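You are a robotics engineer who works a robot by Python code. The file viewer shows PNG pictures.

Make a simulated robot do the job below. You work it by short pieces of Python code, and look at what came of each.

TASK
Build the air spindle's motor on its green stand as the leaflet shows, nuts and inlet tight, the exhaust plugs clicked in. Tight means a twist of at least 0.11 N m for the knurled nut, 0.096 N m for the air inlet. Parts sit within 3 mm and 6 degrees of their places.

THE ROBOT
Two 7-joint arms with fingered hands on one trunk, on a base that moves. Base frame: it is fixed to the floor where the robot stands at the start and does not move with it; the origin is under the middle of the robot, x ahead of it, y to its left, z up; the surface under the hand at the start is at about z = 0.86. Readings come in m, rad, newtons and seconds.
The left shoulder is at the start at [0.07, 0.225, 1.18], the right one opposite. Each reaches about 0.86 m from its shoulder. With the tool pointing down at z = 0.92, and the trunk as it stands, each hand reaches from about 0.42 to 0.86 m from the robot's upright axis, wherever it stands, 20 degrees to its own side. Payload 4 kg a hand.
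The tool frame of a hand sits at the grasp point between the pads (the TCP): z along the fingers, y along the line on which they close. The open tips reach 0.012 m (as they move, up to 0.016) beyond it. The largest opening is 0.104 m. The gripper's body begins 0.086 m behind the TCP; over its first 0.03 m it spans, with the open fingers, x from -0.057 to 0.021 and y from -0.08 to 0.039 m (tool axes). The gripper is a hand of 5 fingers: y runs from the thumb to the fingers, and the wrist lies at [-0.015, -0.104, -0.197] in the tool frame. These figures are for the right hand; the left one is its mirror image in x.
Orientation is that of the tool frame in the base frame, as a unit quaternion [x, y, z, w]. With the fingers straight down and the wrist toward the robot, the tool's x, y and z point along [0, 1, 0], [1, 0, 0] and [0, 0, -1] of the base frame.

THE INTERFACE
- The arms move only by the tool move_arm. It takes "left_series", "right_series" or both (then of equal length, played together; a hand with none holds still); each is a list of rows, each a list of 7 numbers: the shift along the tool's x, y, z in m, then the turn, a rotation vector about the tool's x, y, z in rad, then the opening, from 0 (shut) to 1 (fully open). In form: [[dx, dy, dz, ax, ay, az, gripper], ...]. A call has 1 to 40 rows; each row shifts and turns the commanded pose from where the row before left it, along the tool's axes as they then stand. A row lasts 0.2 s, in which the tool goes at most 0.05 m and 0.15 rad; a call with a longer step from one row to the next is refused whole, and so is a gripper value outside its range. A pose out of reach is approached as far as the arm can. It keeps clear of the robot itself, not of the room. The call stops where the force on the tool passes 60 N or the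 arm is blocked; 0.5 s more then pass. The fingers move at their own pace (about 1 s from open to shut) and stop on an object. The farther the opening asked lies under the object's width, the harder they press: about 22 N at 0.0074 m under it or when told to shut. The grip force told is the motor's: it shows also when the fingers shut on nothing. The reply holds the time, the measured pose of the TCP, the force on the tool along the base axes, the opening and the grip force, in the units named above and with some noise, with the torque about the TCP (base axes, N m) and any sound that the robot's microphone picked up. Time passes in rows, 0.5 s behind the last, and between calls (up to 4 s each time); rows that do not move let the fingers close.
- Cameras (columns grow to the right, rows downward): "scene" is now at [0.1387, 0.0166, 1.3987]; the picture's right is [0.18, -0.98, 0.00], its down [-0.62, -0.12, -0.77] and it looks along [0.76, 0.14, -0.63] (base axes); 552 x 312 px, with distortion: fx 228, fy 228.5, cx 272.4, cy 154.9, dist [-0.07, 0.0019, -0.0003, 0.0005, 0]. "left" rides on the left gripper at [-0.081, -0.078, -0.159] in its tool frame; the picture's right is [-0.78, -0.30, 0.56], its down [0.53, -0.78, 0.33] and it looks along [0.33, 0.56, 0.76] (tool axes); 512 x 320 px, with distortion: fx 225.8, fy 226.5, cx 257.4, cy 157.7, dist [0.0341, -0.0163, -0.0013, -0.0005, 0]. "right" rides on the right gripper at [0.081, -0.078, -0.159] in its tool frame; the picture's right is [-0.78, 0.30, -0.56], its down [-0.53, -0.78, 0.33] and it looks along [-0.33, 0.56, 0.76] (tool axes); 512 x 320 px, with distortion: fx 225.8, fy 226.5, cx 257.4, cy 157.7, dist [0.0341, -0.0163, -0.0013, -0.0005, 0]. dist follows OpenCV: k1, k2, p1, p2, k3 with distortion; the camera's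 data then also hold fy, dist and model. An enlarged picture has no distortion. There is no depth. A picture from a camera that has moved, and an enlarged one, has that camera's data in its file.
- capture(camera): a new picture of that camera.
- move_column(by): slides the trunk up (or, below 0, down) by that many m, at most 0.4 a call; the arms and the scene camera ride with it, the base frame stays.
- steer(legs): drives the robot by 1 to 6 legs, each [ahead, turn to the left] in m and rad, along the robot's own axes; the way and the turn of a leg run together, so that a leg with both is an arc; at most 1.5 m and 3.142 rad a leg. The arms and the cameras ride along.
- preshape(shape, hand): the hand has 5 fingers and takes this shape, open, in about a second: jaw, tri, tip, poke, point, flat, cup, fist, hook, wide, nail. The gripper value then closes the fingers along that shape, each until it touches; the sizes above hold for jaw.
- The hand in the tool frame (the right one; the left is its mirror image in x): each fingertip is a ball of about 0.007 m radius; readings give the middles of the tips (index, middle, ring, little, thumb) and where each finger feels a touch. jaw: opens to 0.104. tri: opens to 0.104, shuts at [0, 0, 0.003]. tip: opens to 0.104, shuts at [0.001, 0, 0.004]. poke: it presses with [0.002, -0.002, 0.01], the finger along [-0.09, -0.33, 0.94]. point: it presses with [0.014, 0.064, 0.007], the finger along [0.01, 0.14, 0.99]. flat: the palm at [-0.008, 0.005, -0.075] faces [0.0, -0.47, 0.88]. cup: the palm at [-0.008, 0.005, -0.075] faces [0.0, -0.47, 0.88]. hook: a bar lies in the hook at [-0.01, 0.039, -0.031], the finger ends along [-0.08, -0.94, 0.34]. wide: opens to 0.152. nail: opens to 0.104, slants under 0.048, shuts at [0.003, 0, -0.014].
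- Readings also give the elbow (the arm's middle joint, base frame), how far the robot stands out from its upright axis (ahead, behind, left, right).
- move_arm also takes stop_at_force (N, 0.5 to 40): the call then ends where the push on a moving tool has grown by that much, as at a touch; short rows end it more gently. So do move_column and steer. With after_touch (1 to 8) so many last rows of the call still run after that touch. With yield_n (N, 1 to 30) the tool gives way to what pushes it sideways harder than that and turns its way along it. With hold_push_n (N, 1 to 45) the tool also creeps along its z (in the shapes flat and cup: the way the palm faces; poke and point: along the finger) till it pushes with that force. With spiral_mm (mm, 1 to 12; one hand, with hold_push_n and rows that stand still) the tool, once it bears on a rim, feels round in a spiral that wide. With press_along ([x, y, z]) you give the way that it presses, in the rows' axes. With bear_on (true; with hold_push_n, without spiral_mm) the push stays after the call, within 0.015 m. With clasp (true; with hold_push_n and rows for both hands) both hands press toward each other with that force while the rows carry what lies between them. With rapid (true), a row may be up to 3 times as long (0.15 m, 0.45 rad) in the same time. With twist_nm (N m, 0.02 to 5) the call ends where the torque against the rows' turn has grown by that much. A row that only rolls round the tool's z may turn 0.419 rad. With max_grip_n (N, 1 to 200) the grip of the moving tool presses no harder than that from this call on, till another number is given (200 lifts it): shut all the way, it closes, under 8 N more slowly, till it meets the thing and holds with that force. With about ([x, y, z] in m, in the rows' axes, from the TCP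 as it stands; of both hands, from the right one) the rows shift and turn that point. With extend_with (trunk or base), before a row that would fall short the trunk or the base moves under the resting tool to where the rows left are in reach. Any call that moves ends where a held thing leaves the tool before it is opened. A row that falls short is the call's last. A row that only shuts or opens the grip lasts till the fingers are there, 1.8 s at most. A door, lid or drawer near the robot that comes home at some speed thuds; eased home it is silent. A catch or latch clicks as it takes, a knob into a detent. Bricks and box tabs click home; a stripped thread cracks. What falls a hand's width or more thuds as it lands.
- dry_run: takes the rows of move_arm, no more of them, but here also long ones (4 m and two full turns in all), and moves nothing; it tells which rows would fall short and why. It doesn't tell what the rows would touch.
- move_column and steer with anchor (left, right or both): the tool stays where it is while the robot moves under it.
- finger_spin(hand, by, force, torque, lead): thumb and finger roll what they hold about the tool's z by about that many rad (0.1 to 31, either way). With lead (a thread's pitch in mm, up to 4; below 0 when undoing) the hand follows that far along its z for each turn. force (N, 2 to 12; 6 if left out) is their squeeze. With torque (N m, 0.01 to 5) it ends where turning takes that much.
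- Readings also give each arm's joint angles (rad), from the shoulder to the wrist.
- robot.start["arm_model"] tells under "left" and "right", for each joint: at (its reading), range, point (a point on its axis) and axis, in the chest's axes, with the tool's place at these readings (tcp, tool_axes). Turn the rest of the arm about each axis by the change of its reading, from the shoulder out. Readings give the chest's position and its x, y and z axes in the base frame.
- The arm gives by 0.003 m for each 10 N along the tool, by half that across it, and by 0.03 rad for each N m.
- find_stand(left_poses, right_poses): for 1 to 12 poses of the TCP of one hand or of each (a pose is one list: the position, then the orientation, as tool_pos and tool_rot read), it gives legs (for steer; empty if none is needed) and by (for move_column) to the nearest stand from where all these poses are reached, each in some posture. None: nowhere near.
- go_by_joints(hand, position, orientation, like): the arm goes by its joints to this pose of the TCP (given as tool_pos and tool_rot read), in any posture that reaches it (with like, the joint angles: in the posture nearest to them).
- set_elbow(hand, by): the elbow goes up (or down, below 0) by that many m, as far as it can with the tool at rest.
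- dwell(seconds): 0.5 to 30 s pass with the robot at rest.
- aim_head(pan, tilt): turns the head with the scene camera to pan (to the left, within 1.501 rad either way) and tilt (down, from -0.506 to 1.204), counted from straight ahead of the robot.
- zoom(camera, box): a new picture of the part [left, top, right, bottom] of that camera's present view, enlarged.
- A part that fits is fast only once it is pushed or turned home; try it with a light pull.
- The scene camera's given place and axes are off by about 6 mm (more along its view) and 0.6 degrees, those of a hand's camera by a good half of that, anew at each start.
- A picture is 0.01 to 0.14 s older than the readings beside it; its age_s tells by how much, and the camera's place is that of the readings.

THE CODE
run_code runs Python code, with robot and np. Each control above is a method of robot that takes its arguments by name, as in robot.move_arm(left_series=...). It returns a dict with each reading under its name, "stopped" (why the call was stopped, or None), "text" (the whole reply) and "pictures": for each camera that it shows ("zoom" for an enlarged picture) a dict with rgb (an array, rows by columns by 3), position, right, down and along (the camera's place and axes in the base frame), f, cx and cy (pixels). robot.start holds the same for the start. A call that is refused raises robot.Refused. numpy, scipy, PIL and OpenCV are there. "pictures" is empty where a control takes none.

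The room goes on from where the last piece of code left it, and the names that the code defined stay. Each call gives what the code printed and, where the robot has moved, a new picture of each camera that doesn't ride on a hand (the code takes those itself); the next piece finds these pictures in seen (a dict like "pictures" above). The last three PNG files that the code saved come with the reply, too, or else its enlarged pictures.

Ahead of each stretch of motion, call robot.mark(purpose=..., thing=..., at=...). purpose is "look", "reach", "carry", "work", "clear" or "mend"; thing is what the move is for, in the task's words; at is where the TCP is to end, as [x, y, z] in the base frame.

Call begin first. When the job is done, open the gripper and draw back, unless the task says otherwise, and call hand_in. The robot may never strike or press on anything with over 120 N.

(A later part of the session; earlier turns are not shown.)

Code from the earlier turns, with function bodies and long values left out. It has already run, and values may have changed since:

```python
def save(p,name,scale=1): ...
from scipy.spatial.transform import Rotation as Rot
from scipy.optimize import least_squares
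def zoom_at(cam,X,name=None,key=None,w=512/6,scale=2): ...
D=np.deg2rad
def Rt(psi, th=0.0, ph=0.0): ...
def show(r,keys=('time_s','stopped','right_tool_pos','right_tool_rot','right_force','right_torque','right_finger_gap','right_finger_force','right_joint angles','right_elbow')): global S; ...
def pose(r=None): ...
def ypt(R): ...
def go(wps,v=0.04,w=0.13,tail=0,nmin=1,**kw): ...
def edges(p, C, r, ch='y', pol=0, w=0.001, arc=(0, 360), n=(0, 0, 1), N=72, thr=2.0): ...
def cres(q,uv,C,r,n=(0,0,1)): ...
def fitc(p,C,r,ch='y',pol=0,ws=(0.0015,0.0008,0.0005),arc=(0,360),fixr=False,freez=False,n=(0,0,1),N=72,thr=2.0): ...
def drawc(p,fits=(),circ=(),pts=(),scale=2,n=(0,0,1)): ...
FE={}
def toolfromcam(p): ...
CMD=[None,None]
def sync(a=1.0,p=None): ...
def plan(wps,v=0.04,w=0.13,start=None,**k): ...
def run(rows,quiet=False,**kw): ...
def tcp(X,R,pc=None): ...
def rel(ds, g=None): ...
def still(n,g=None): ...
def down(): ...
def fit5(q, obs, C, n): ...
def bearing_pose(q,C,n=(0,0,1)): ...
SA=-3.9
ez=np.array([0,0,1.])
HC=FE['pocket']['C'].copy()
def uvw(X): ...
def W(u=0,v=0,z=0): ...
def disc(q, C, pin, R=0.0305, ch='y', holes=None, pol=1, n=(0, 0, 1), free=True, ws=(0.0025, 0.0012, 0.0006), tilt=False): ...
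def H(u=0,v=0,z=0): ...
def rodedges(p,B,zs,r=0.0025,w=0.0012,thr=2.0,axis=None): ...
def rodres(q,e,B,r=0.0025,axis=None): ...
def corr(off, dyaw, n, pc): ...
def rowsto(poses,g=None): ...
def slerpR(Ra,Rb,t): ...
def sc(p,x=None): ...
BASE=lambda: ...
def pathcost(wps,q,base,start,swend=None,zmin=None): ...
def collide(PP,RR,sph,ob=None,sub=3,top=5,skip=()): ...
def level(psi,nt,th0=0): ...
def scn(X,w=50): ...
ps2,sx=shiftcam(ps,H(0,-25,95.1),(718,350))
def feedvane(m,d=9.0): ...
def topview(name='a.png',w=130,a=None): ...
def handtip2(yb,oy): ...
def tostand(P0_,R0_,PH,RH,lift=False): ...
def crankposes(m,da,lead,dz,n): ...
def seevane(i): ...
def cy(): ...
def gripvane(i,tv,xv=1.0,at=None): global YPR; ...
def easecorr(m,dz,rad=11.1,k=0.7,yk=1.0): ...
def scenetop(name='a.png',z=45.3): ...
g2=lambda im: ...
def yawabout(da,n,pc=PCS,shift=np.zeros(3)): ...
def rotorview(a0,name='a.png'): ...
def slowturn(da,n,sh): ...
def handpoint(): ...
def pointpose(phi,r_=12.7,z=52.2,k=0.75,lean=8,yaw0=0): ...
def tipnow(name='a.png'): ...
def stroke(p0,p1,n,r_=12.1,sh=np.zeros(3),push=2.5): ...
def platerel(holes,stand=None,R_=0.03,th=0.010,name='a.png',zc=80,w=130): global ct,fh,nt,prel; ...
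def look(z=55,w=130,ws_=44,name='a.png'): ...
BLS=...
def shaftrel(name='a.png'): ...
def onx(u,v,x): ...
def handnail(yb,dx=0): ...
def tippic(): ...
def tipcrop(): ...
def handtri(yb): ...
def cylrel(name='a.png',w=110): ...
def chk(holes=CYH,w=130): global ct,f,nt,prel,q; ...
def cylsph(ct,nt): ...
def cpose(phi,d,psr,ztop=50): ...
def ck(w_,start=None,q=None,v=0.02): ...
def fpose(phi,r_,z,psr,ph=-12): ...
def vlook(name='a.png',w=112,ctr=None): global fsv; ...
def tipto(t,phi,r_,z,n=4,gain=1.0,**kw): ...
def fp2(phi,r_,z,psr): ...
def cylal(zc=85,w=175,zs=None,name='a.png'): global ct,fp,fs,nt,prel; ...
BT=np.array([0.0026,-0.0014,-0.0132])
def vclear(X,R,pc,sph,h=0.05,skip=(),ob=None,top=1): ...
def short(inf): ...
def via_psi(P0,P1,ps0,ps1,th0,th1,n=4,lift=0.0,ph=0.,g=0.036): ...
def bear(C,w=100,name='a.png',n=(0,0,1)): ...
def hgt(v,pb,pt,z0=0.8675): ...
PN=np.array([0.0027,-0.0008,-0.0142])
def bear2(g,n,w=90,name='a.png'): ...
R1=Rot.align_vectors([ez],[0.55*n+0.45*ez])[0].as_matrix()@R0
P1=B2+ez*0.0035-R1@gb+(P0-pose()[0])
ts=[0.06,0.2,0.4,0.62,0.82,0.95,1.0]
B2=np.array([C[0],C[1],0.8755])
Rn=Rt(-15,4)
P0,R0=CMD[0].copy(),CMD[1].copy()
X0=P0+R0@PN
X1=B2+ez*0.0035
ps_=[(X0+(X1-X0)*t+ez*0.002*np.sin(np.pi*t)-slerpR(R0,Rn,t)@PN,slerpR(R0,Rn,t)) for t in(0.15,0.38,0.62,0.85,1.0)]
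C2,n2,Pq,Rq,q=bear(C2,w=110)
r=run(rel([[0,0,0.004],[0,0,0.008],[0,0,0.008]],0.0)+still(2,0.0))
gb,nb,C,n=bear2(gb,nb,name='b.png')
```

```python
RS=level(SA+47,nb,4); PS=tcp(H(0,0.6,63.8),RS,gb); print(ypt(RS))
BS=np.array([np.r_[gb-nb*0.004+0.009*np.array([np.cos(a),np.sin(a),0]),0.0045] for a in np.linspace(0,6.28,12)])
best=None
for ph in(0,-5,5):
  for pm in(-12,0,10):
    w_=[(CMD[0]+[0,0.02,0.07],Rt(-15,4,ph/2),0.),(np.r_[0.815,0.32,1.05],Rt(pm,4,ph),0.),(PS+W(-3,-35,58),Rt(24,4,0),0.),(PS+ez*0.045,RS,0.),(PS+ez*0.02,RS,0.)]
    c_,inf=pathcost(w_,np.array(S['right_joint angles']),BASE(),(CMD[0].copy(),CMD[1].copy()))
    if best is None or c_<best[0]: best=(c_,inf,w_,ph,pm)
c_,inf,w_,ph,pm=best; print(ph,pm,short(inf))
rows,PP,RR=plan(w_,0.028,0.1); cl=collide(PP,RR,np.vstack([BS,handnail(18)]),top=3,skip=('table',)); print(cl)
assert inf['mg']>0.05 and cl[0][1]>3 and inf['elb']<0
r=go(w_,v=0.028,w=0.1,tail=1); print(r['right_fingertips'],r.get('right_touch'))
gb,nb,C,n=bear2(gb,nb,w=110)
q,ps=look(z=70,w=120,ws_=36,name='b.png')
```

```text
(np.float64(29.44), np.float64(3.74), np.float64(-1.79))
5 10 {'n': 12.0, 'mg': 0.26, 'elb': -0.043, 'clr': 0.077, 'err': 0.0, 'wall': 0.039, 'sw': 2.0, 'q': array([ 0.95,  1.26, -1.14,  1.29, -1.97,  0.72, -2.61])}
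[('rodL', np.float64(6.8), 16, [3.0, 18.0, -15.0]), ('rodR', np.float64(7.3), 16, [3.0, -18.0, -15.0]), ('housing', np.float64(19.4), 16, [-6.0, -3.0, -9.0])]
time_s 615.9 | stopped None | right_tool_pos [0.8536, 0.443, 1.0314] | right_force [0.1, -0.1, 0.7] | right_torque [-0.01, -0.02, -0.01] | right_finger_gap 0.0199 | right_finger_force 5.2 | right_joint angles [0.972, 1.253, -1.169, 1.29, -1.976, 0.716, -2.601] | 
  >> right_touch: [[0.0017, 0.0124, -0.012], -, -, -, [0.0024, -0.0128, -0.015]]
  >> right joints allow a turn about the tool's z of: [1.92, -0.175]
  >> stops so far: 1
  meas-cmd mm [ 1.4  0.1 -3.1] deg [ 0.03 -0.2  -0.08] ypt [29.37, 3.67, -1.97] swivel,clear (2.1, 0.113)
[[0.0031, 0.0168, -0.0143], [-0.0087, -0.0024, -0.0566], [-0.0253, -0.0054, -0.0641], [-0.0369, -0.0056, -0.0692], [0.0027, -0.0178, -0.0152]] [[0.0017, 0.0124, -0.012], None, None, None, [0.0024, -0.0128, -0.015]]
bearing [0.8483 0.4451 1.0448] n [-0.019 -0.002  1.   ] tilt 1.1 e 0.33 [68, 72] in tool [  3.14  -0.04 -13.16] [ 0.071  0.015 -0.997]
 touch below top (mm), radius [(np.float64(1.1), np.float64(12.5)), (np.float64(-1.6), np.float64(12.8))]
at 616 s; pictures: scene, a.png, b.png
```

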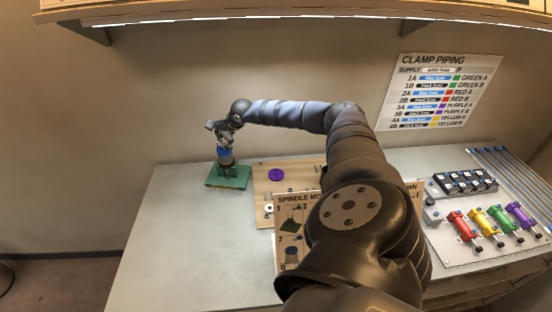

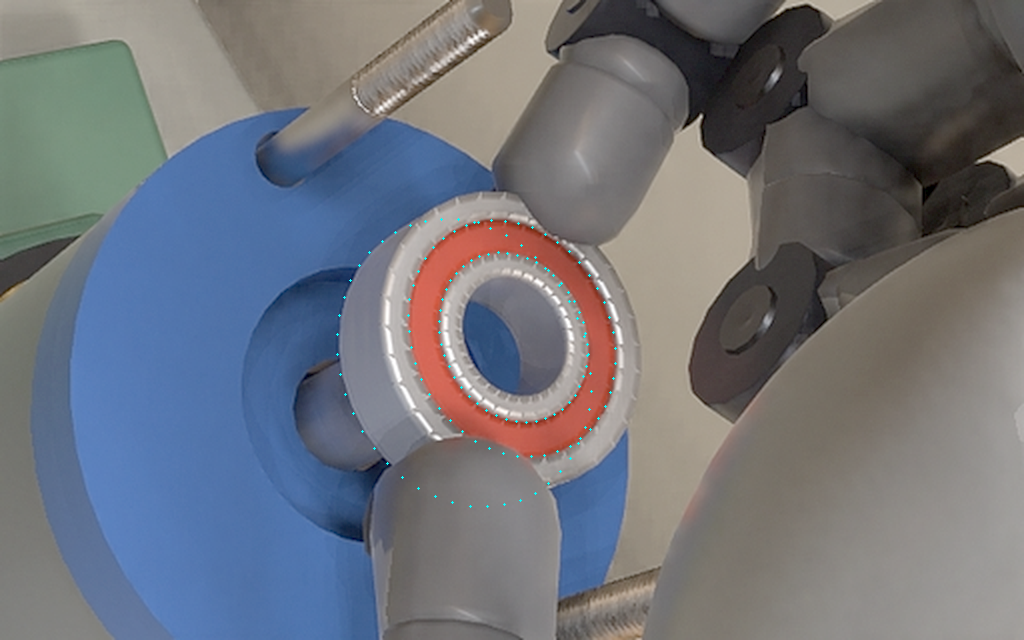

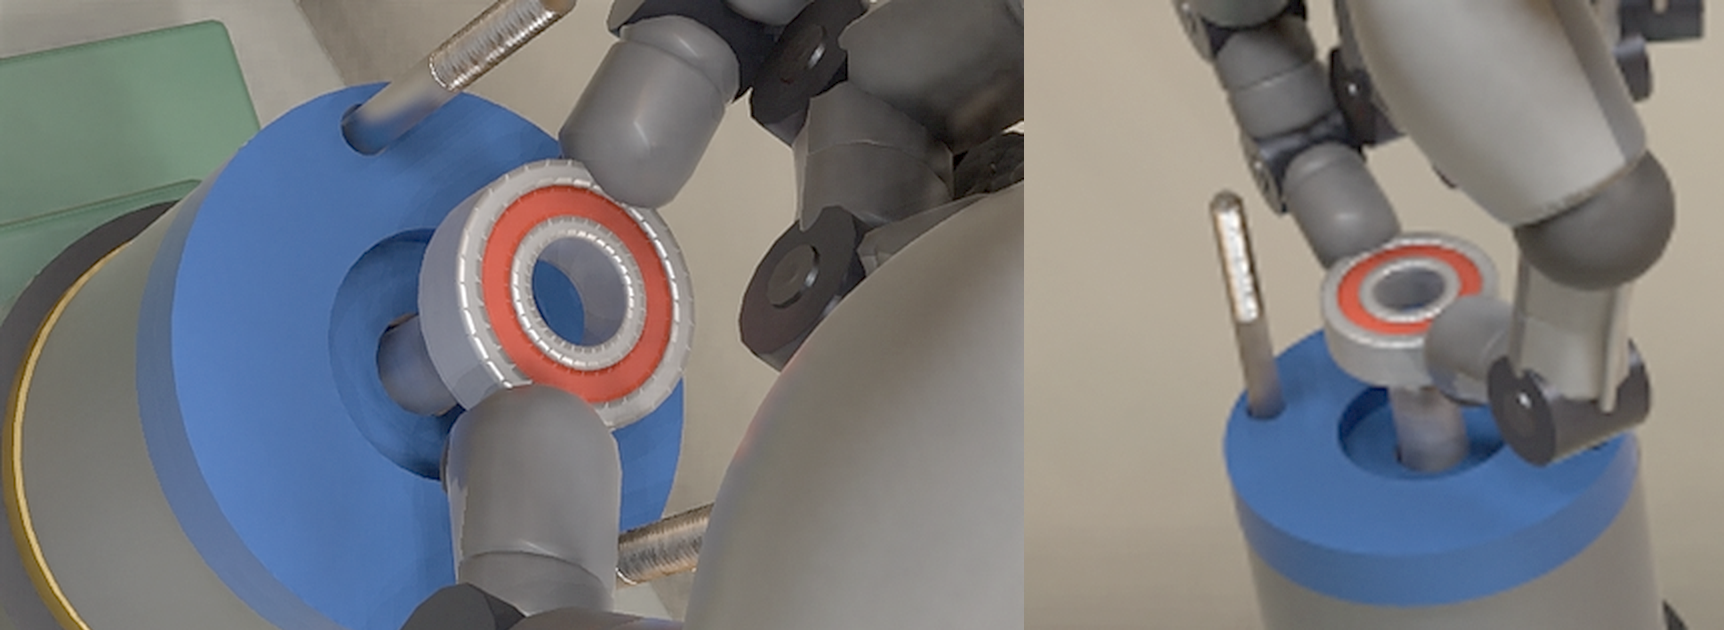

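```python
def scenecal2(p,x0,circ,zr=(60,74),rods=(25,-25)):
    x=np.array(x0,float)
    for w in(0.002,0.001,0.0006):
        pc=sc(p,x); E=[edges(pc,c,r_,ch,pol,w,N=90,thr=1.5,arc=arc) for c,r_,ch,pol,arc in circ]; Er=[rodedges(pc,H(0,v_),np.arange(zr[0],zr[1],1.0)*1e-3,0.0025,w,1.5) for v_ in rods]
        def f(x):
            pc=sc(p,x); return np.concatenate([cres(pc,e,c[0],c[1]) for e,c in zip(E,circ) if len(e)]+[rodres(pc,e,H(0,v_)) for e,v_ in zip(Er,rods) if len(e)]+[(x-x0)*100])
        s=least_squares(f,x,x_scale=1e-3,loss='cauchy',f_scale=0.4); x=s.x
    return x,float(np.median(np.abs(s.fun)))
def bearal(name='a.png'):
    global gb,nb
    P_,R_=pose(); q=zoom_at('right',(P_+R_@gb+H(0,0,55))/2,w=115); Pq,Rq=toolfromcam(q); C=Pq+Rq@gb; n=Rq@nb
    for w_ in(0.0012,0.0007,0.0004):
        o=[(edges(q,C,FE['b2']['r'],'r',-1,w_,n=n),0,FE['b2']['r']),(edges(q,C,0.00742,'r',1,w_,n=n),0,0.00742)]; C,n,e=fit5(q,o,C,n)
    gb,nb=Rq.T@(C-Pq),Rq.T@n
    fs=disc(q,HC+W(0,0.7,0),SA,holes=[BLS[0],BLS[3],BLS[4]],ws=(0.003,0.0015,0.0007,0.0005))
    o=uvw(C-fs['C'])*1e3; print('hand cam: top centre',o.round(2),'n',uvw(n).round(3),'stand',(uvw(fs['C']-HC)*1e3).round(2),fs['cnt'],'gb',(gb*1e3).round(2))
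    p=scn(H(0,0,65),30); xs,e=scenecal2(p,sx,[(H(0,0,55.3),0.0133,'y',1,(0,360)),(H(0,0,55.3),0.030,'y',0,(0,360))],rods=(25,)); ps=sc(p,xs)
    fb=fitc(ps,H(*o),FE['b2']['r'],'r',-1,ws=(0.002,0.001,0.0006)); os_=uvw(fb['C']-HC)*1e3
    print('scene: top centre',os_.round(2),fb['n'],'side %.2f (hand cam %.2f)'%(os_[:2]@[-0.41,0.91],o[:2]@[-0.41,0.91]),'e %.2f'%e)
    save({'rgb':g2(np.hstack([drawc(q,[fs],circ=[(C,FE['b2']['r'],n)])[:630],drawc(ps,[fb],circ=[(H(0,0,55.3),0.0133),(H(0,0,55.3),0.03),(H(0,0,50.3),0.005)])[:630,200:900]]))},name); return o,os_,n
o,os_,n=bearal()
```

```text
hand cam: top centre [ 0.12 -0.74 81.09] n [-0.019 -0.007  1.   ] stand [-2.45  1.02 -0.29] [31, 54, 56] gb [  3.11  -0.01 -13.12]
scene: top centre [-0.34 -0.88 81.09] 61 side -0.66 (hand cam -0.72) e 0.26
at 616 s; pictures: a.png
```

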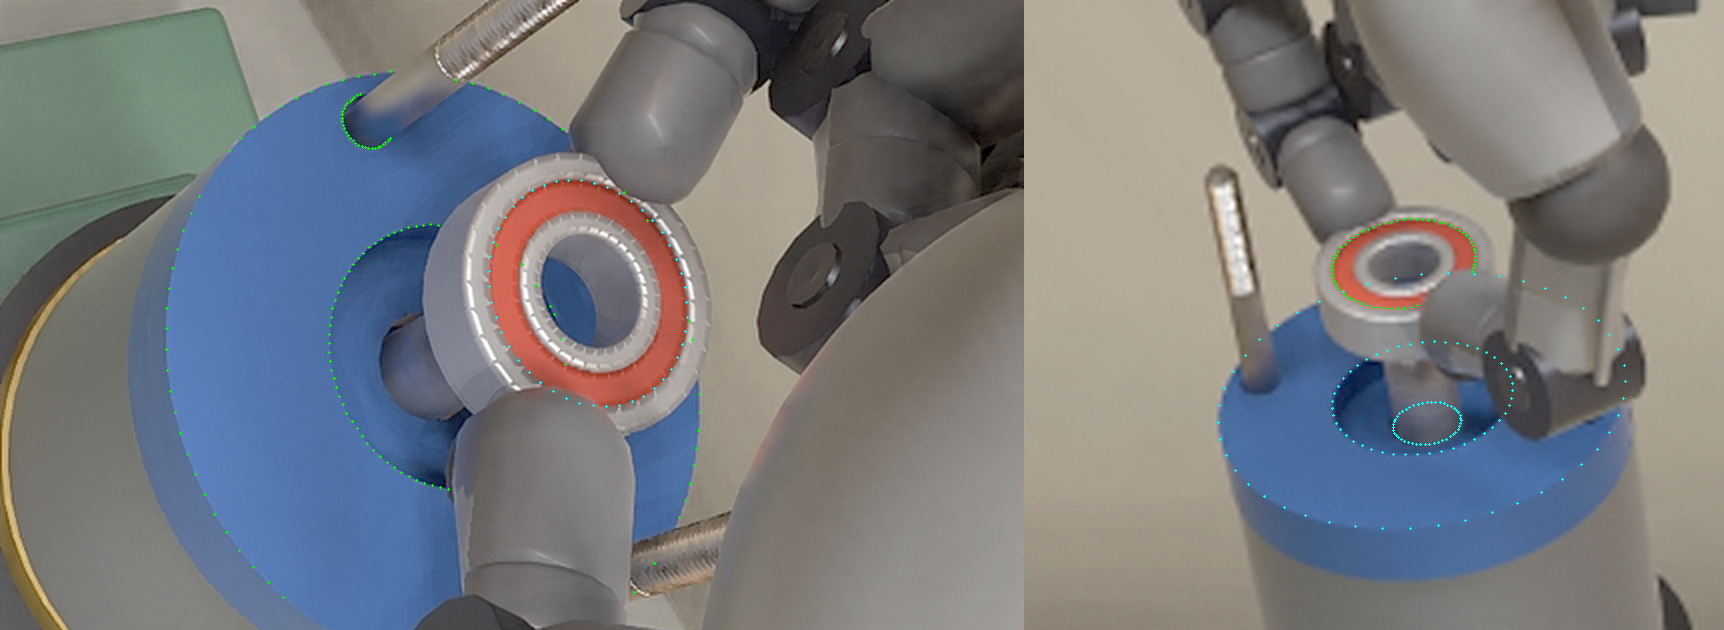

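```python
BB=gb-nb*0.008
P1,R1=corr((0.05,-0.6),0,n,BB)
r=run(rowsto([(P1-ez*z*1e-3,R1) for z in(2.5,5,6.2)],0)+still(1,0),stop_at_force=2.5)
o,os_,n=bearal()
```

```text
time_s 616.9 | stopped None | right_tool_pos [0.8511, 0.4427, 1.0254] | right_force [1.2, 0.3, 0.0] | right_torque [0.02, 0.02, 0.01] | right_finger_gap 0.0201 | right_finger_force 4.6 | right_joint angles [0.969, 1.239, -1.168, 1.26, -1.937, 0.717, -2.63] | 
  >> right_touch: [[0.0022, 0.0121, -0.0116], -, -, -, [0.0025, -0.0134, -0.015]]
  >> right joints allow a turn about the tool's z of: [1.92, -0.175]
  >> stops so far: 1
  meas-cmd mm [-1.6 -0.8 -1.8] deg [ 0.18 -0.01 -0.01] ypt [29.4, 4.37, -0.9] swivel,clear (2.0, 0.111)
hand cam: top centre [-0.35 -0.43 75.21] n [ 0.001 -0.004  1.   ] stand [-2.05  1.14  0.43] [30, 47, 65] gb [  3.24  -0.06 -13.28]
scene: top centre [-0.83 -0.54 75.21] 60 side -0.15 (hand cam -0.24) e 0.30
at 617 s; pictures: scene, a.png
```

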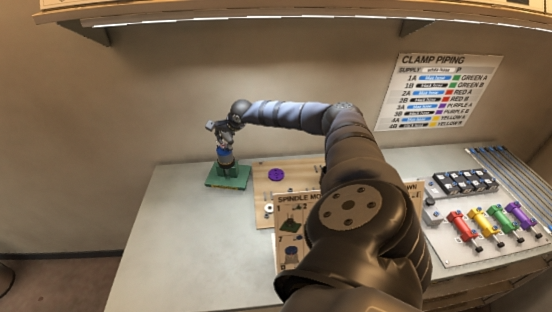

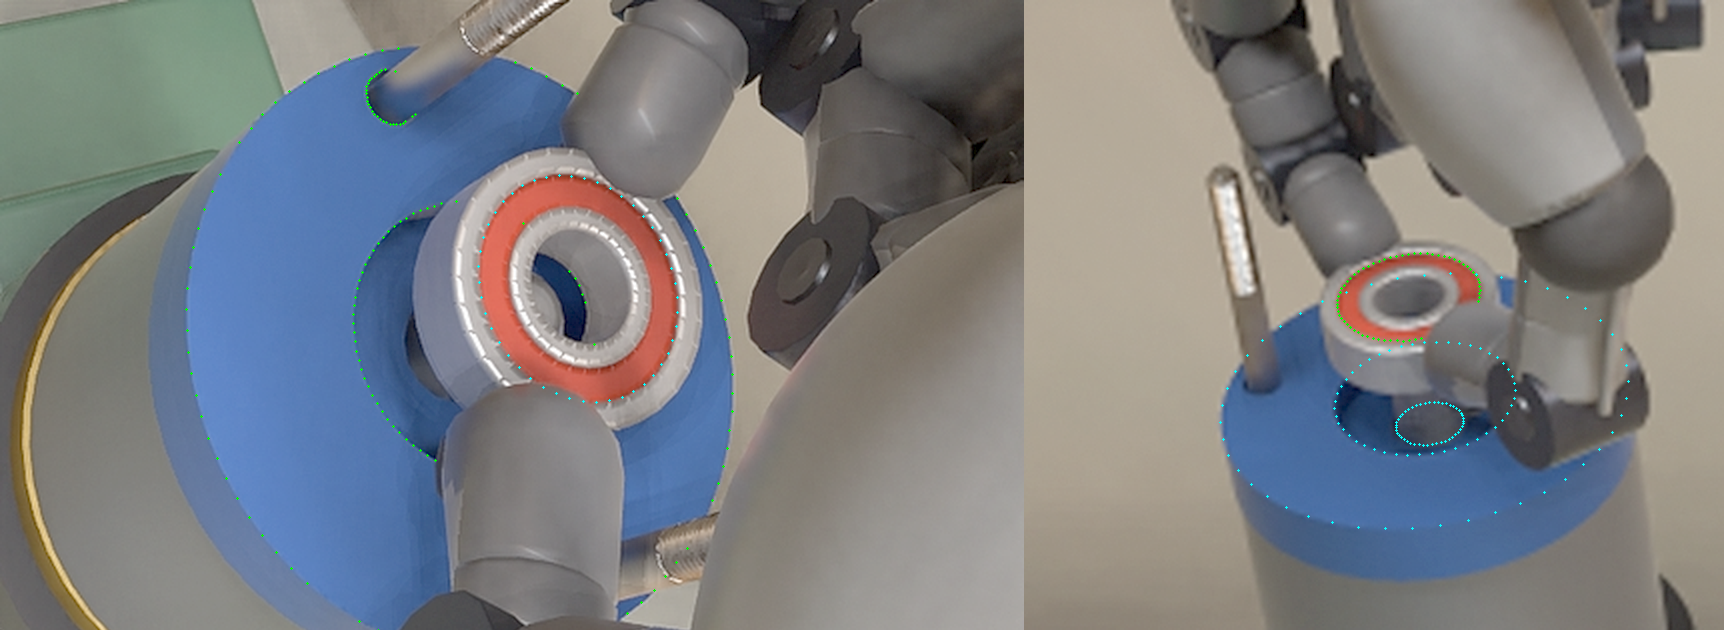

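```python
r=run(rel([W(0.4,0.35,-1.5)]+[W(0,0,-z) for z in(1.5,1.5,2,2,1.5,1.2,1,0.8)],0)+still(1,0),stop_at_force=2.5)
print(r['right_fingertips'],r.get('right_touch'))
gb,nb,C,n=bear2(gb,nb,w=100,name='b.png'); print((uvw(C-HC)*1e3).round(2))
o,os_,n=bearal()
```

```text
time_s 619.2 | stopped stopped in row 9 (right hand): the force on the tool changed by as much as was asked; the commanded pose now lies on the row's line, as far along as the tool got | right_tool_pos [0.8522, 0.4443, 1.0145] | right_force [-0.6, -0.3, -0.3] | right_torque [-0.02, 0.0, -0.01] | right_finger_gap 0.0202 | right_finger_force 4.7 | right_joint angles [0.953, 1.223, -1.173, 1.241, -1.941, 0.695, -2.632] | 
  >> right_touch: [[0.0019, 0.0126, -0.0128], -, -, -, [0.0034, -0.0143, -0.0142]]
  >> right joints allow a turn about the tool's z of: [1.745, -0.175]
  >> stops so far: 1
  >> stopped in row 9 (right hand): the force on the tool changed by as much as was asked; the commanded pose now lies on the row's line, as far along as the tool got
  meas-cmd mm [-1.   0.6  0.3] deg [ 0.18 -0.01 -0.01] ypt [29.4, 4.37, -0.9] swivel,clear (2.5, 0.107)
[[0.0031, 0.0168, -0.0143], [-0.0087, -0.0024, -0.0566], [-0.0253, -0.0054, -0.0641], [-0.0366, -0.0054, -0.0691], [0.0027, -0.0178, -0.0152]] [[0.0019, 0.0126, -0.0128], None, None, None, [0.0034, -0.0143, -0.0142]]
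bearing [0.8484 0.4453 1.0279] n [-0.007  0.001  1.   ] tilt 0.4 e 0.35 [68, 72] in tool [  3.09  -0.05 -13.28] [ 0.08   0.01  -0.997]
 touch below top (mm), radius [(np.float64(0.4), np.float64(12.7)), (np.float64(-0.8), np.float64(14.3))]
[-2.43  0.53 63.92]
hand cam: top centre [-0.31  0.54 64.19] n [-0.008 -0.002  1.   ] stand [-2.13  0.01 -0.24] [31, 26, 45] gb [  3.12  -0.04 -13.29]
scene: top centre [-0.68  0.41 64.19] 60 side 0.66 (hand cam 0.62) e 0.32
at 619 s; pictures: scene, b.png, a.png
```

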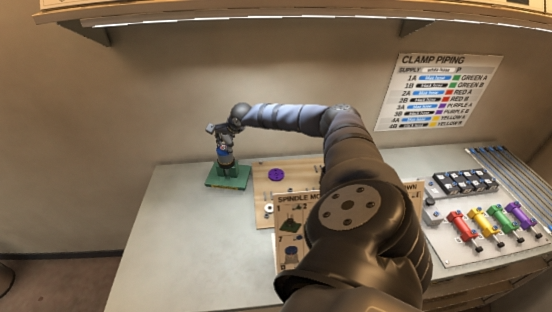

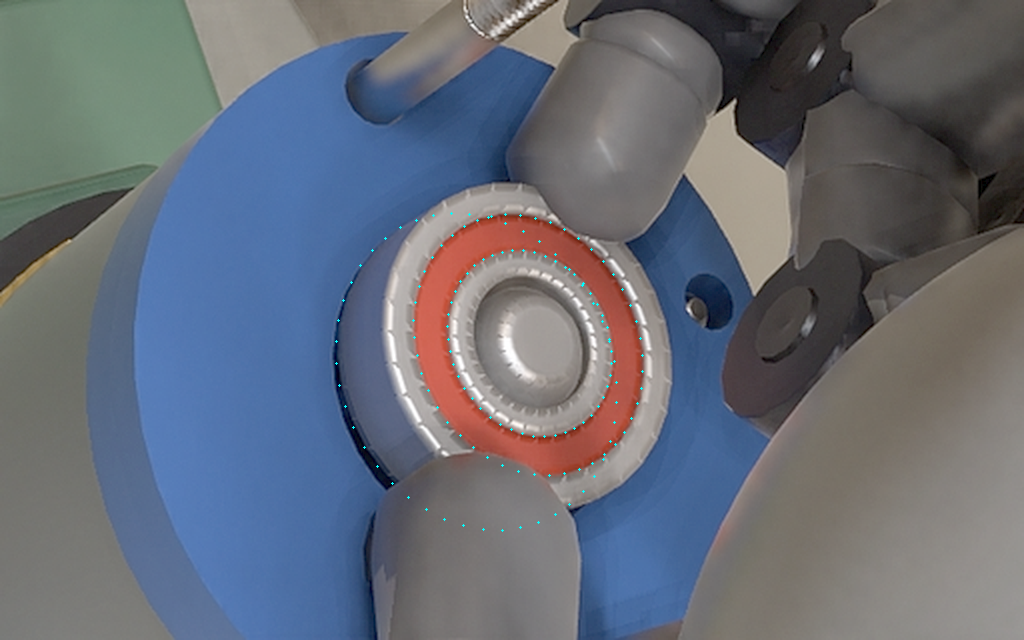

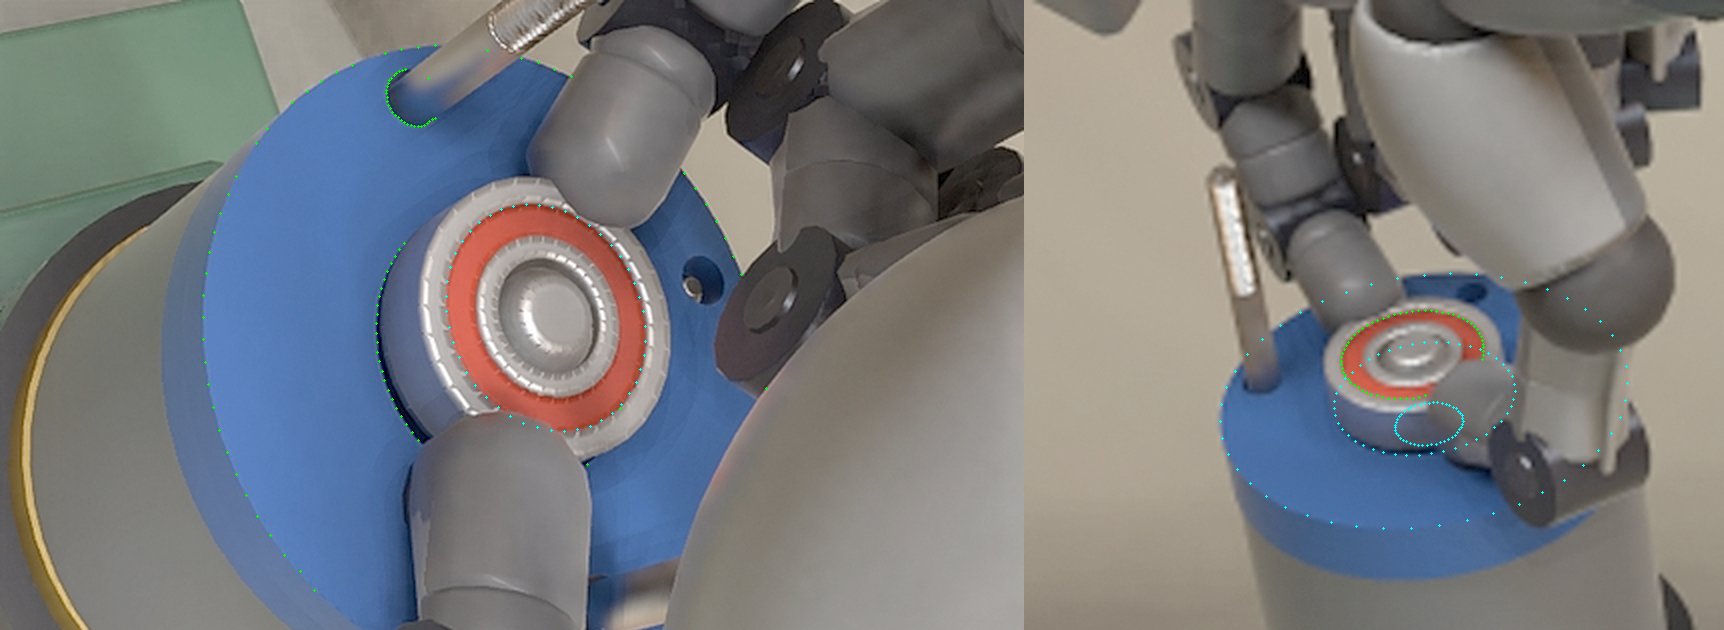

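```python
r=run(rel([W(0.35,-0.5,-0.5)],0)+still(1,0))
o,os_,n=bearal(name='b.png')
r=run(still(1,0.031)); print(r['right_fingertips'])
q=zoom_at('right',H(0,0,58),w=100); fs=disc(q,HC+W(-1.5,0.7,0),SA,holes=[BLS[0],BLS[2],BLS[4]],ws=(0.003,0.0015,0.0007,0.0005))
res=[]
for z in(58.3,61,63.3):
    try:
        C,n,e=bearing_pose(q,fs['C']+ez*z*1e-3); res.append((e,(uvw(C-fs['C'])*1e3).round(2),n.round(3)))
    except Exception as ex: print(ex)
print(res)
q,ps=look(z=58,w=100,ws_=30)
```

```text
time_s 619.7 | stopped None | right_tool_pos [0.8523, 0.4443, 1.0145] | right_force [-0.5, -0.4, 0.2] | right_torque [0.02, -0.01, 0.02] | right_finger_gap 0.0202 | right_finger_force 4.9 | right_joint angles [0.953, 1.223, -1.173, 1.239, -1.943, 0.693, -2.632] | 
  >> right_touch: [[0.0022, 0.0122, -0.0134], -, -, -, [0.0021, -0.0143, -0.0148]]
  >> right joints allow a turn about the tool's z of: [1.745, -0.175]
  >> stops so far: 1
  meas-cmd mm [-1.1  1.1  0.5] deg [ 0.18 -0.01 -0.01] ypt [29.4, 4.37, -0.9] swivel,clear (2.5, 0.107)
hand cam: top centre [-0.24  0.57 64.1 ] n [-0.008  0.     1.   ] stand [-2.16 -0.04 -0.17] [30, 27, 46] gb [  3.12  -0.04 -13.25]
scene: top centre [-0.56  0.48 64.1 ] 61 side 0.67 (hand cam 0.61) e 0.34
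time_s 620.9 | stopped None | right_tool_pos [0.8523, 0.4446, 1.0145] | right_force [0.3, 0.9, 1.2] | right_torque [-0.02, 0.05, 0.01] | right_finger_gap 0.0304 | right_finger_force 0.1 | right_joint angles [0.955, 1.223, -1.173, 1.239, -1.943, 0.695, -2.632] | 
  >> right_mean force: [0.2, -0.01, 0.55]
  >> right_touch: [-, -, -, -, [-0.0027, -0.0264, -0.0067]]
  >> right joints allow a turn about the tool's z of: [1.745, -0.175]
  >> stops so far: 1
  meas-cmd mm [-1.1  1.4  0.5] deg [ 0.18 -0.01 -0.01] ypt [29.4, 4.37, -0.9] swivel,clear (2.5, 0.107)
[[0.003, 0.0218, -0.013], [-0.0087, -0.0024, -0.0566], [-0.0253, -0.0054, -0.0641], [-0.0366, -0.0054, -0.0691], [0.0019, -0.0245, -0.0155]]
[(np.float64(1.1707029336929644), array([-16.33,  -1.69,  87.47]), array([-0.368,  0.627,  0.686])), (np.float64(0.2603564081313211), array([-0.24,  0.08, 62.65]), array([-0.047, -0.06 ,  0.997])), (np.float64(0.26035616347428636), array([-0.24,  0.08, 62.65]), array([-0.047, -0.06 ,  0.997]))]
at 621 s; pictures: scene, b.png, a.png
```

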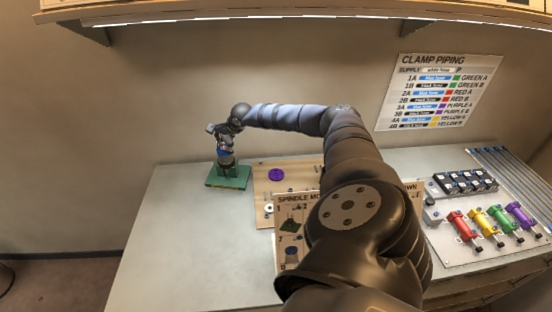

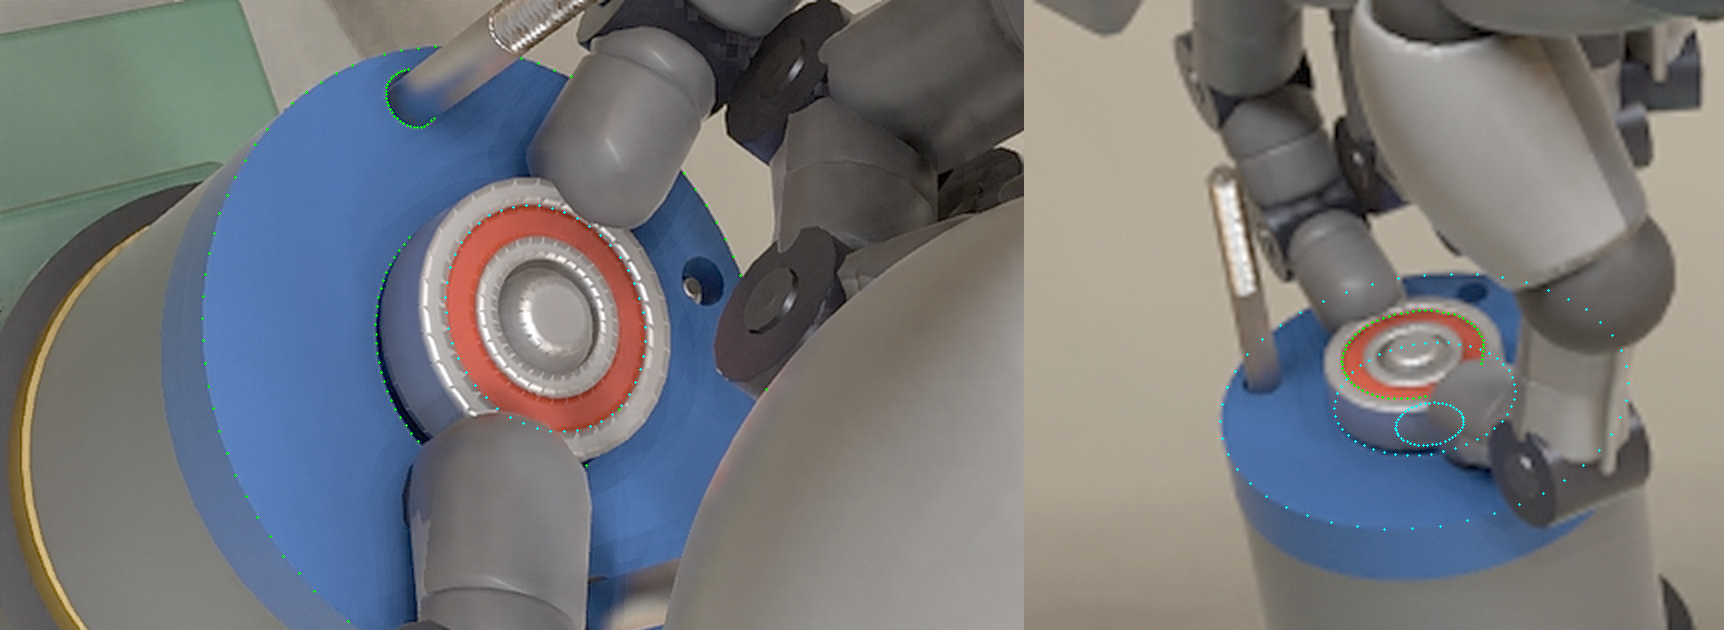

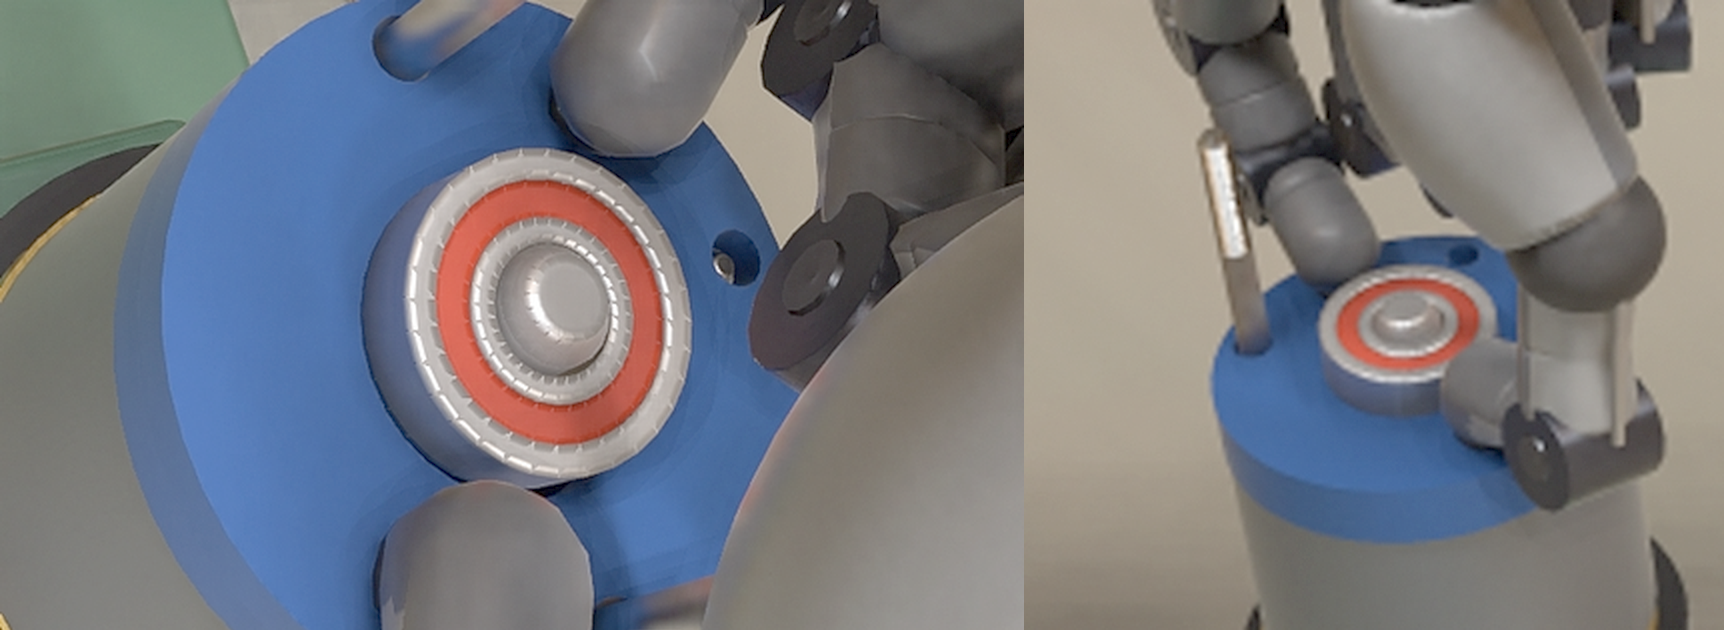

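```python
robot.mark(purpose='work',thing='bearing',at=[float(x) for x in CMD[0]+np.array([-0.002,-0.002,0])])
d_=np.array([np.cos(D(218)),np.sin(D(218)),0])*1e-3
r=run(rel([d_*1.2+ez*0.0004,d_*0.8,d_*0.6,d_*0.4],0.031)+still(1,0.031),stop_at_force=2.5); print(r['right_fingertips'],r.get('right_touch'))
def bearseat():
    q=zoom_at('right',H(0,0,58),w=100); fs=disc(q,HC+W(-1.5,0.7,0),SA,holes=[BLS[0],BLS[2],BLS[4]],ws=(0.003,0.0015,0.0007,0.0005)); res=[]
    for z in(58.3,60,62.5):
        try: C,n,e=bearing_pose(q,fs['C']+ez*z*1e-3); res.append((round(e,2),(uvw(C-fs['C'])*1e3).round(2).tolist(),n.round(3).tolist()))
        except Exception as ex: pass
    print(sorted(res)[0],fs['cnt']); look(z=58,w=100,ws_=30)
bearseat()
```

```text
time_s 622.1 | stopped None | right_tool_pos [0.8506, 0.4435, 1.0156] | right_force [-0.6, -0.6, 0.9] | right_torque [0.01, -0.03, 0.0] | right_finger_gap 0.0301 | right_finger_force 0.0 | right_joint angles [0.951, 1.23, -1.173, 1.248, -1.944, 0.691, -2.627] | 
  >> right joints allow a turn about the tool's z of: [1.92, -0.175]
  >> stops so far: 1
  meas-cmd mm [-0.4  2.2  1.2] deg [ 0.18 -0.01 -0.01] ypt [29.4, 4.37, -0.9] swivel,clear (2.7, 0.108)
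[[0.003, 0.0218, -0.013], [-0.0087, -0.0024, -0.0566], [-0.0253, -0.0054, -0.0641], [-0.0366, -0.0054, -0.0691], [0.0027, -0.0239, -0.0154]] None
(np.float64(0.25), [-0.25, 0.08, 62.65], [-0.048, -0.061, 0.997]) [19, 42, 34]
at 622 s; pictures: scene, a.png
```

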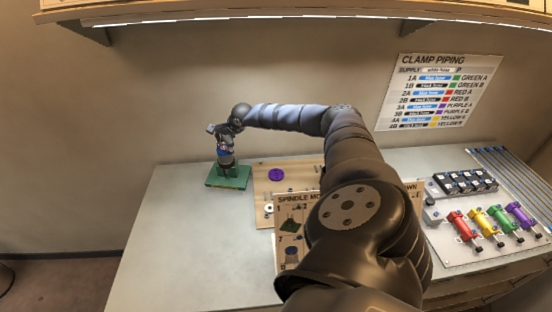

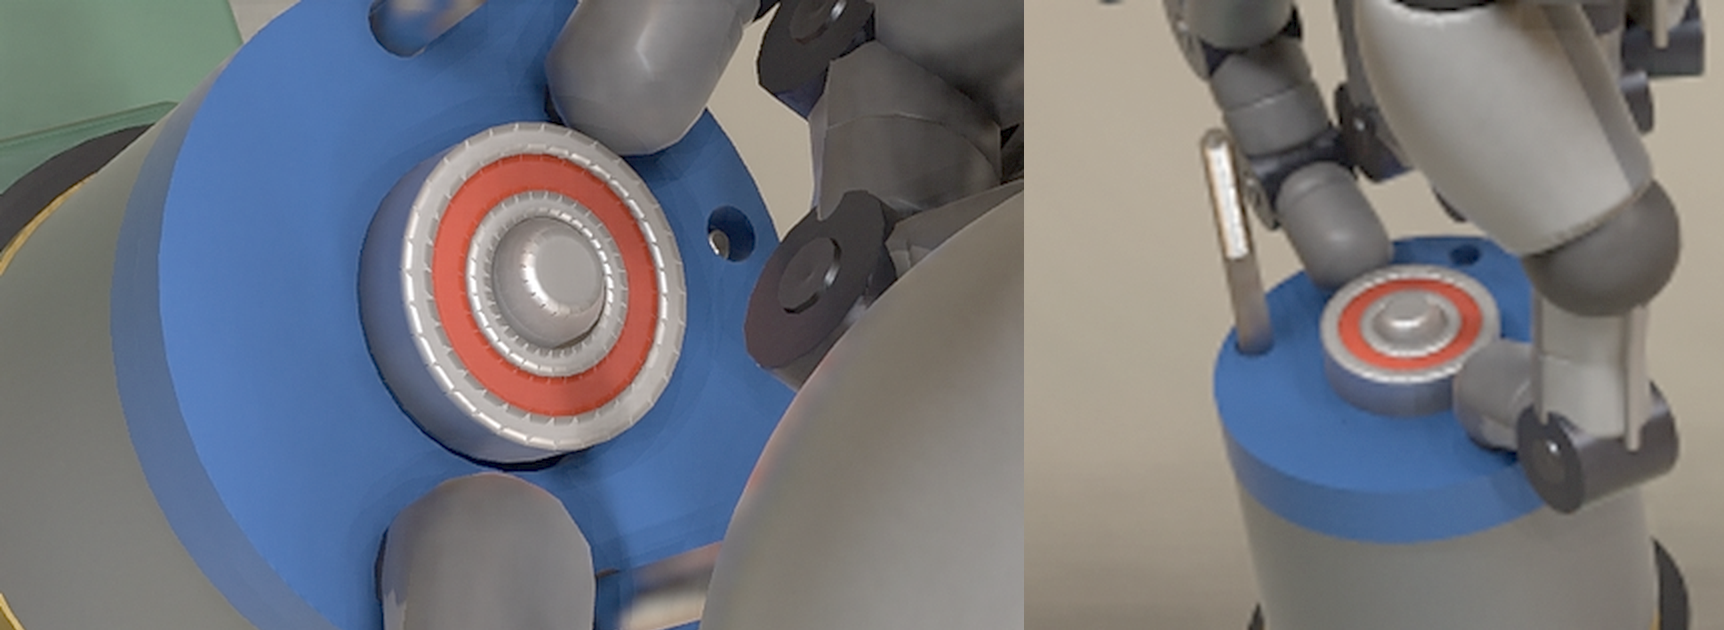

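```python
r=run(rel([d_*0.6-ez*0.0003,d_*0.5,d_*0.5],0.031)+still(2,0.031),stop_at_force=2.5); print(r['right_fingertips'],r.get('right_touch'))
bearseat()
```

```text
time_s 623.4 | stopped None | right_tool_pos [0.8496, 0.442, 1.0151] | right_force [-0.1, 0.0, -0.8] | right_torque [-0.02, 0.0, -0.03] | right_finger_gap 0.0323 | right_finger_force 0.0 | right_joint angles [0.948, 1.236, -1.173, 1.257, -1.944, 0.689, -2.621] | 
  >> right_mean force: [0.08, 0.35, 0.3]
  >> right_touch: [-, -, -, -, [-0.0026, -0.0258, -0.007]]
  >> right joints allow a turn about the tool's z of: [1.92, -0.175]
  >> stops so far: 1
  meas-cmd mm [-0.1  1.7  1. ] deg [ 0.18 -0.01 -0.01] ypt [29.4, 4.37, -0.9] swivel,clear (2.9, 0.108)
[[0.0029, 0.0221, -0.014], [-0.0087, -0.0024, -0.0566], [-0.0253, -0.0054, -0.0641], [-0.0366, -0.0054, -0.0691], [0.0027, -0.0239, -0.0154]] [None, None, None, None, [-0.0026, -0.0258, -0.007]]
(np.float64(0.25), [-0.37, 0.03, 62.88], [-0.045, -0.062, 0.997]) [24, 40, 35]
at 623 s; pictures: scene, a.png
```

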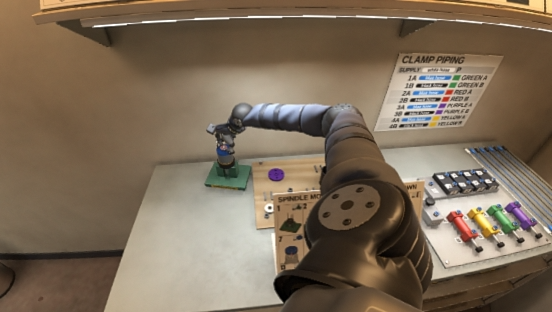

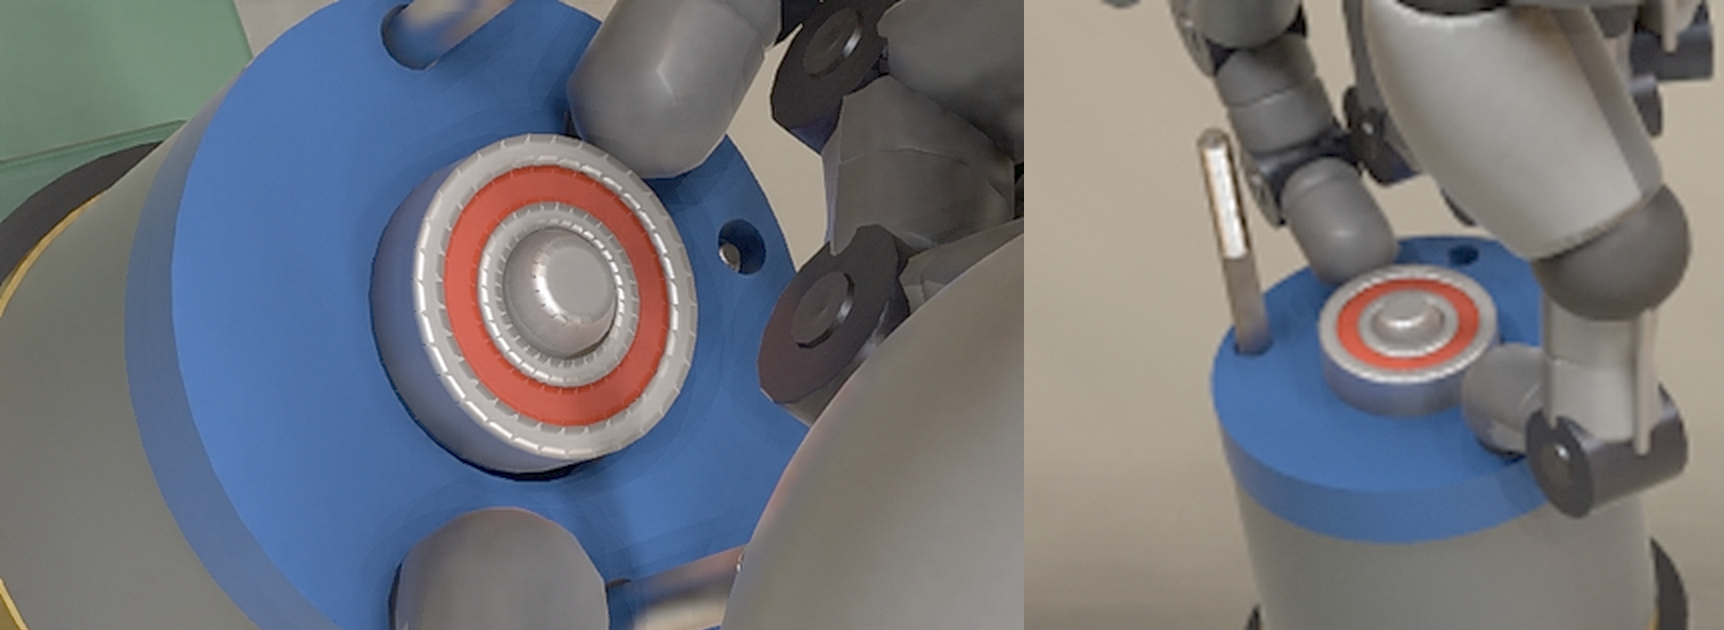

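```python
d2=np.array([np.cos(D(232)),np.sin(D(232)),0])*1e-3
r=run(rel([d2*0.7+ez*0.0002,d2*0.7,d2*0.6],0.031)+still(2,0.031),stop_at_force=2.5); print(r['right_fingertips'],r.get('right_touch'))
bearseat()
```

```text
time_s 624.9 | stopped None | right_tool_pos [0.8485, 0.4394, 1.0149] | right_force [0.3, 0.8, 0.9] | right_torque [-0.01, 0.02, -0.02] | right_finger_gap 0.0307 | right_finger_force 0.1 | right_joint angles [0.942, 1.244, -1.175, 1.269, -1.946, 0.689, -2.615] | 
  >> right_mean force: [0.79, 0.28, 0.45]
  >> right_touch: [[0.0023, 0.0158, -0.0131], -, -, -, [-0.0015, -0.0244, -0.0071]]
  >> right joints allow a turn about the tool's z of: [1.92, -0.175]
  >> stops so far: 1
  meas-cmd mm [0.  0.6 0.6] deg [ 0.14  0.14 -0.  ] ypt [29.4, 4.41, -0.74] swivel,clear (3.4, 0.109)
[[0.0023, 0.0215, -0.013], [-0.0087, -0.0024, -0.0566], [-0.0253, -0.0054, -0.0641], [-0.0366, -0.0054, -0.0691], [0.0027, -0.0239, -0.0154]] [[0.0023, 0.0158, -0.0131], None, None, None, [-0.0015, -0.0244, -0.0071]]
(np.float64(0.2), [-1.14, -0.59, 61.26], [-0.084, -0.031, 0.996]) [28, 43, 39]
at 625 s; pictures: scene, a.png
```

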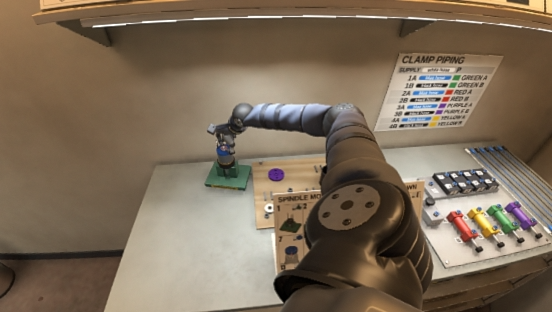

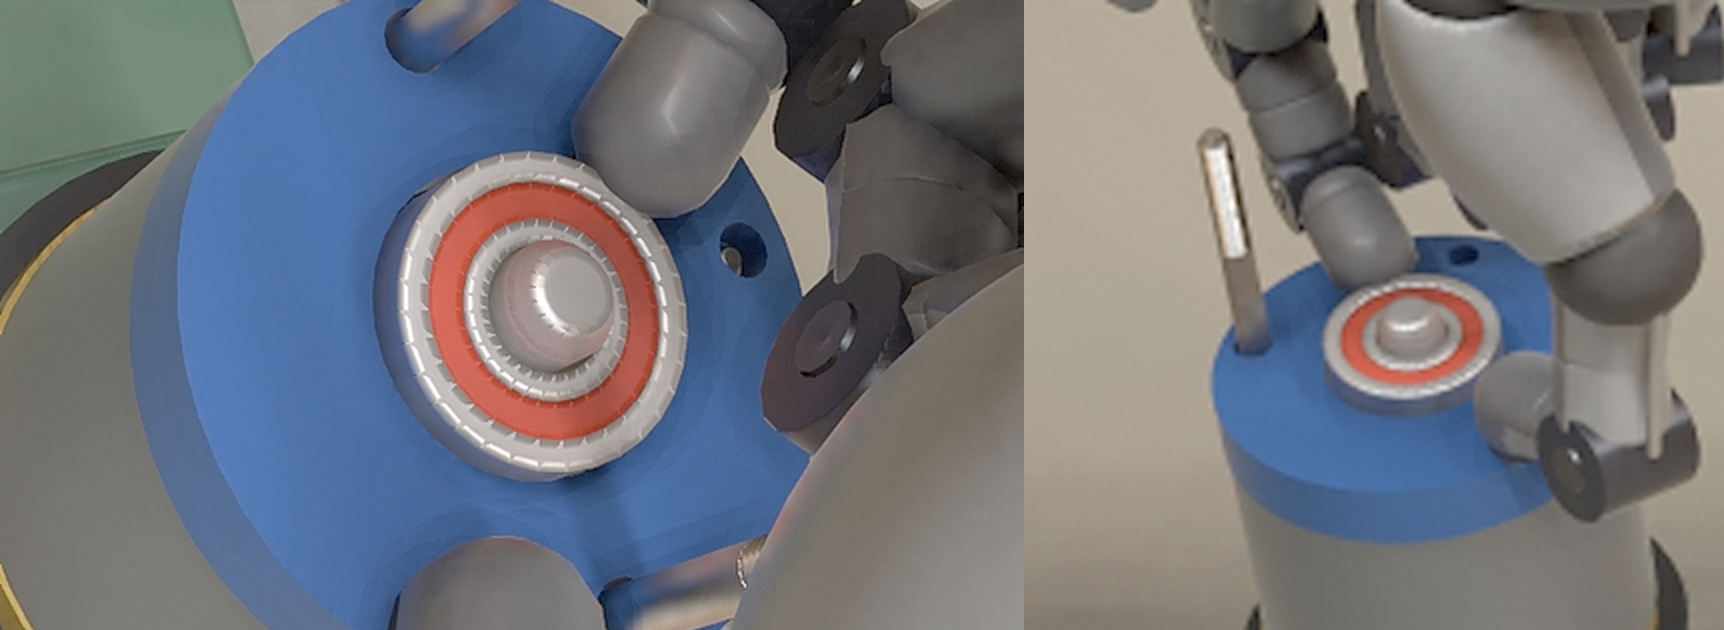

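```python
r=run(rel([-d2*1.5+ez*0.0005,-d_*1.5+ez*0.001,-d_*1.0+ez*0.002],0.031)+still(2,0.031),stop_at_force=2.5); print(r['right_fingertips'],r.get('right_touch'))
bearseat()
```

```text
time_s 626.5 | stopped None | right_tool_pos [0.8519, 0.4424, 1.0177] | right_force [-0.6, 0.1, 0.1] | right_torque [-0.04, 0.04, -0.02] | right_finger_gap 0.0307 | right_finger_force 0.0 | right_joint angles [0.953, 1.236, -1.171, 1.253, -1.939, 0.696, -2.628] | 
  >> right_mean force: [-0.12, -0.08, 0.03]
  >> right joints allow a turn about the tool's z of: [1.92, -0.175]
  >> stops so far: 1
  meas-cmd mm [ 0.5  0.9 -0.1] deg [ 0.18 -0.01 -0.01] ypt [29.4, 4.37, -0.9] swivel,clear (2.7, 0.109)
[[0.0029, 0.0213, -0.0139], [-0.0093, -0.0043, -0.048], [-0.0253, -0.0071, -0.0556], [-0.0365, -0.0073, -0.0616], [0.0024, -0.0229, -0.0148]] None
(np.float64(0.27), [-0.33, 0.11, 58.87], [0.009, -0.001, 1.0]) [27, 25, 44]
at 626 s; pictures: scene, a.png
```

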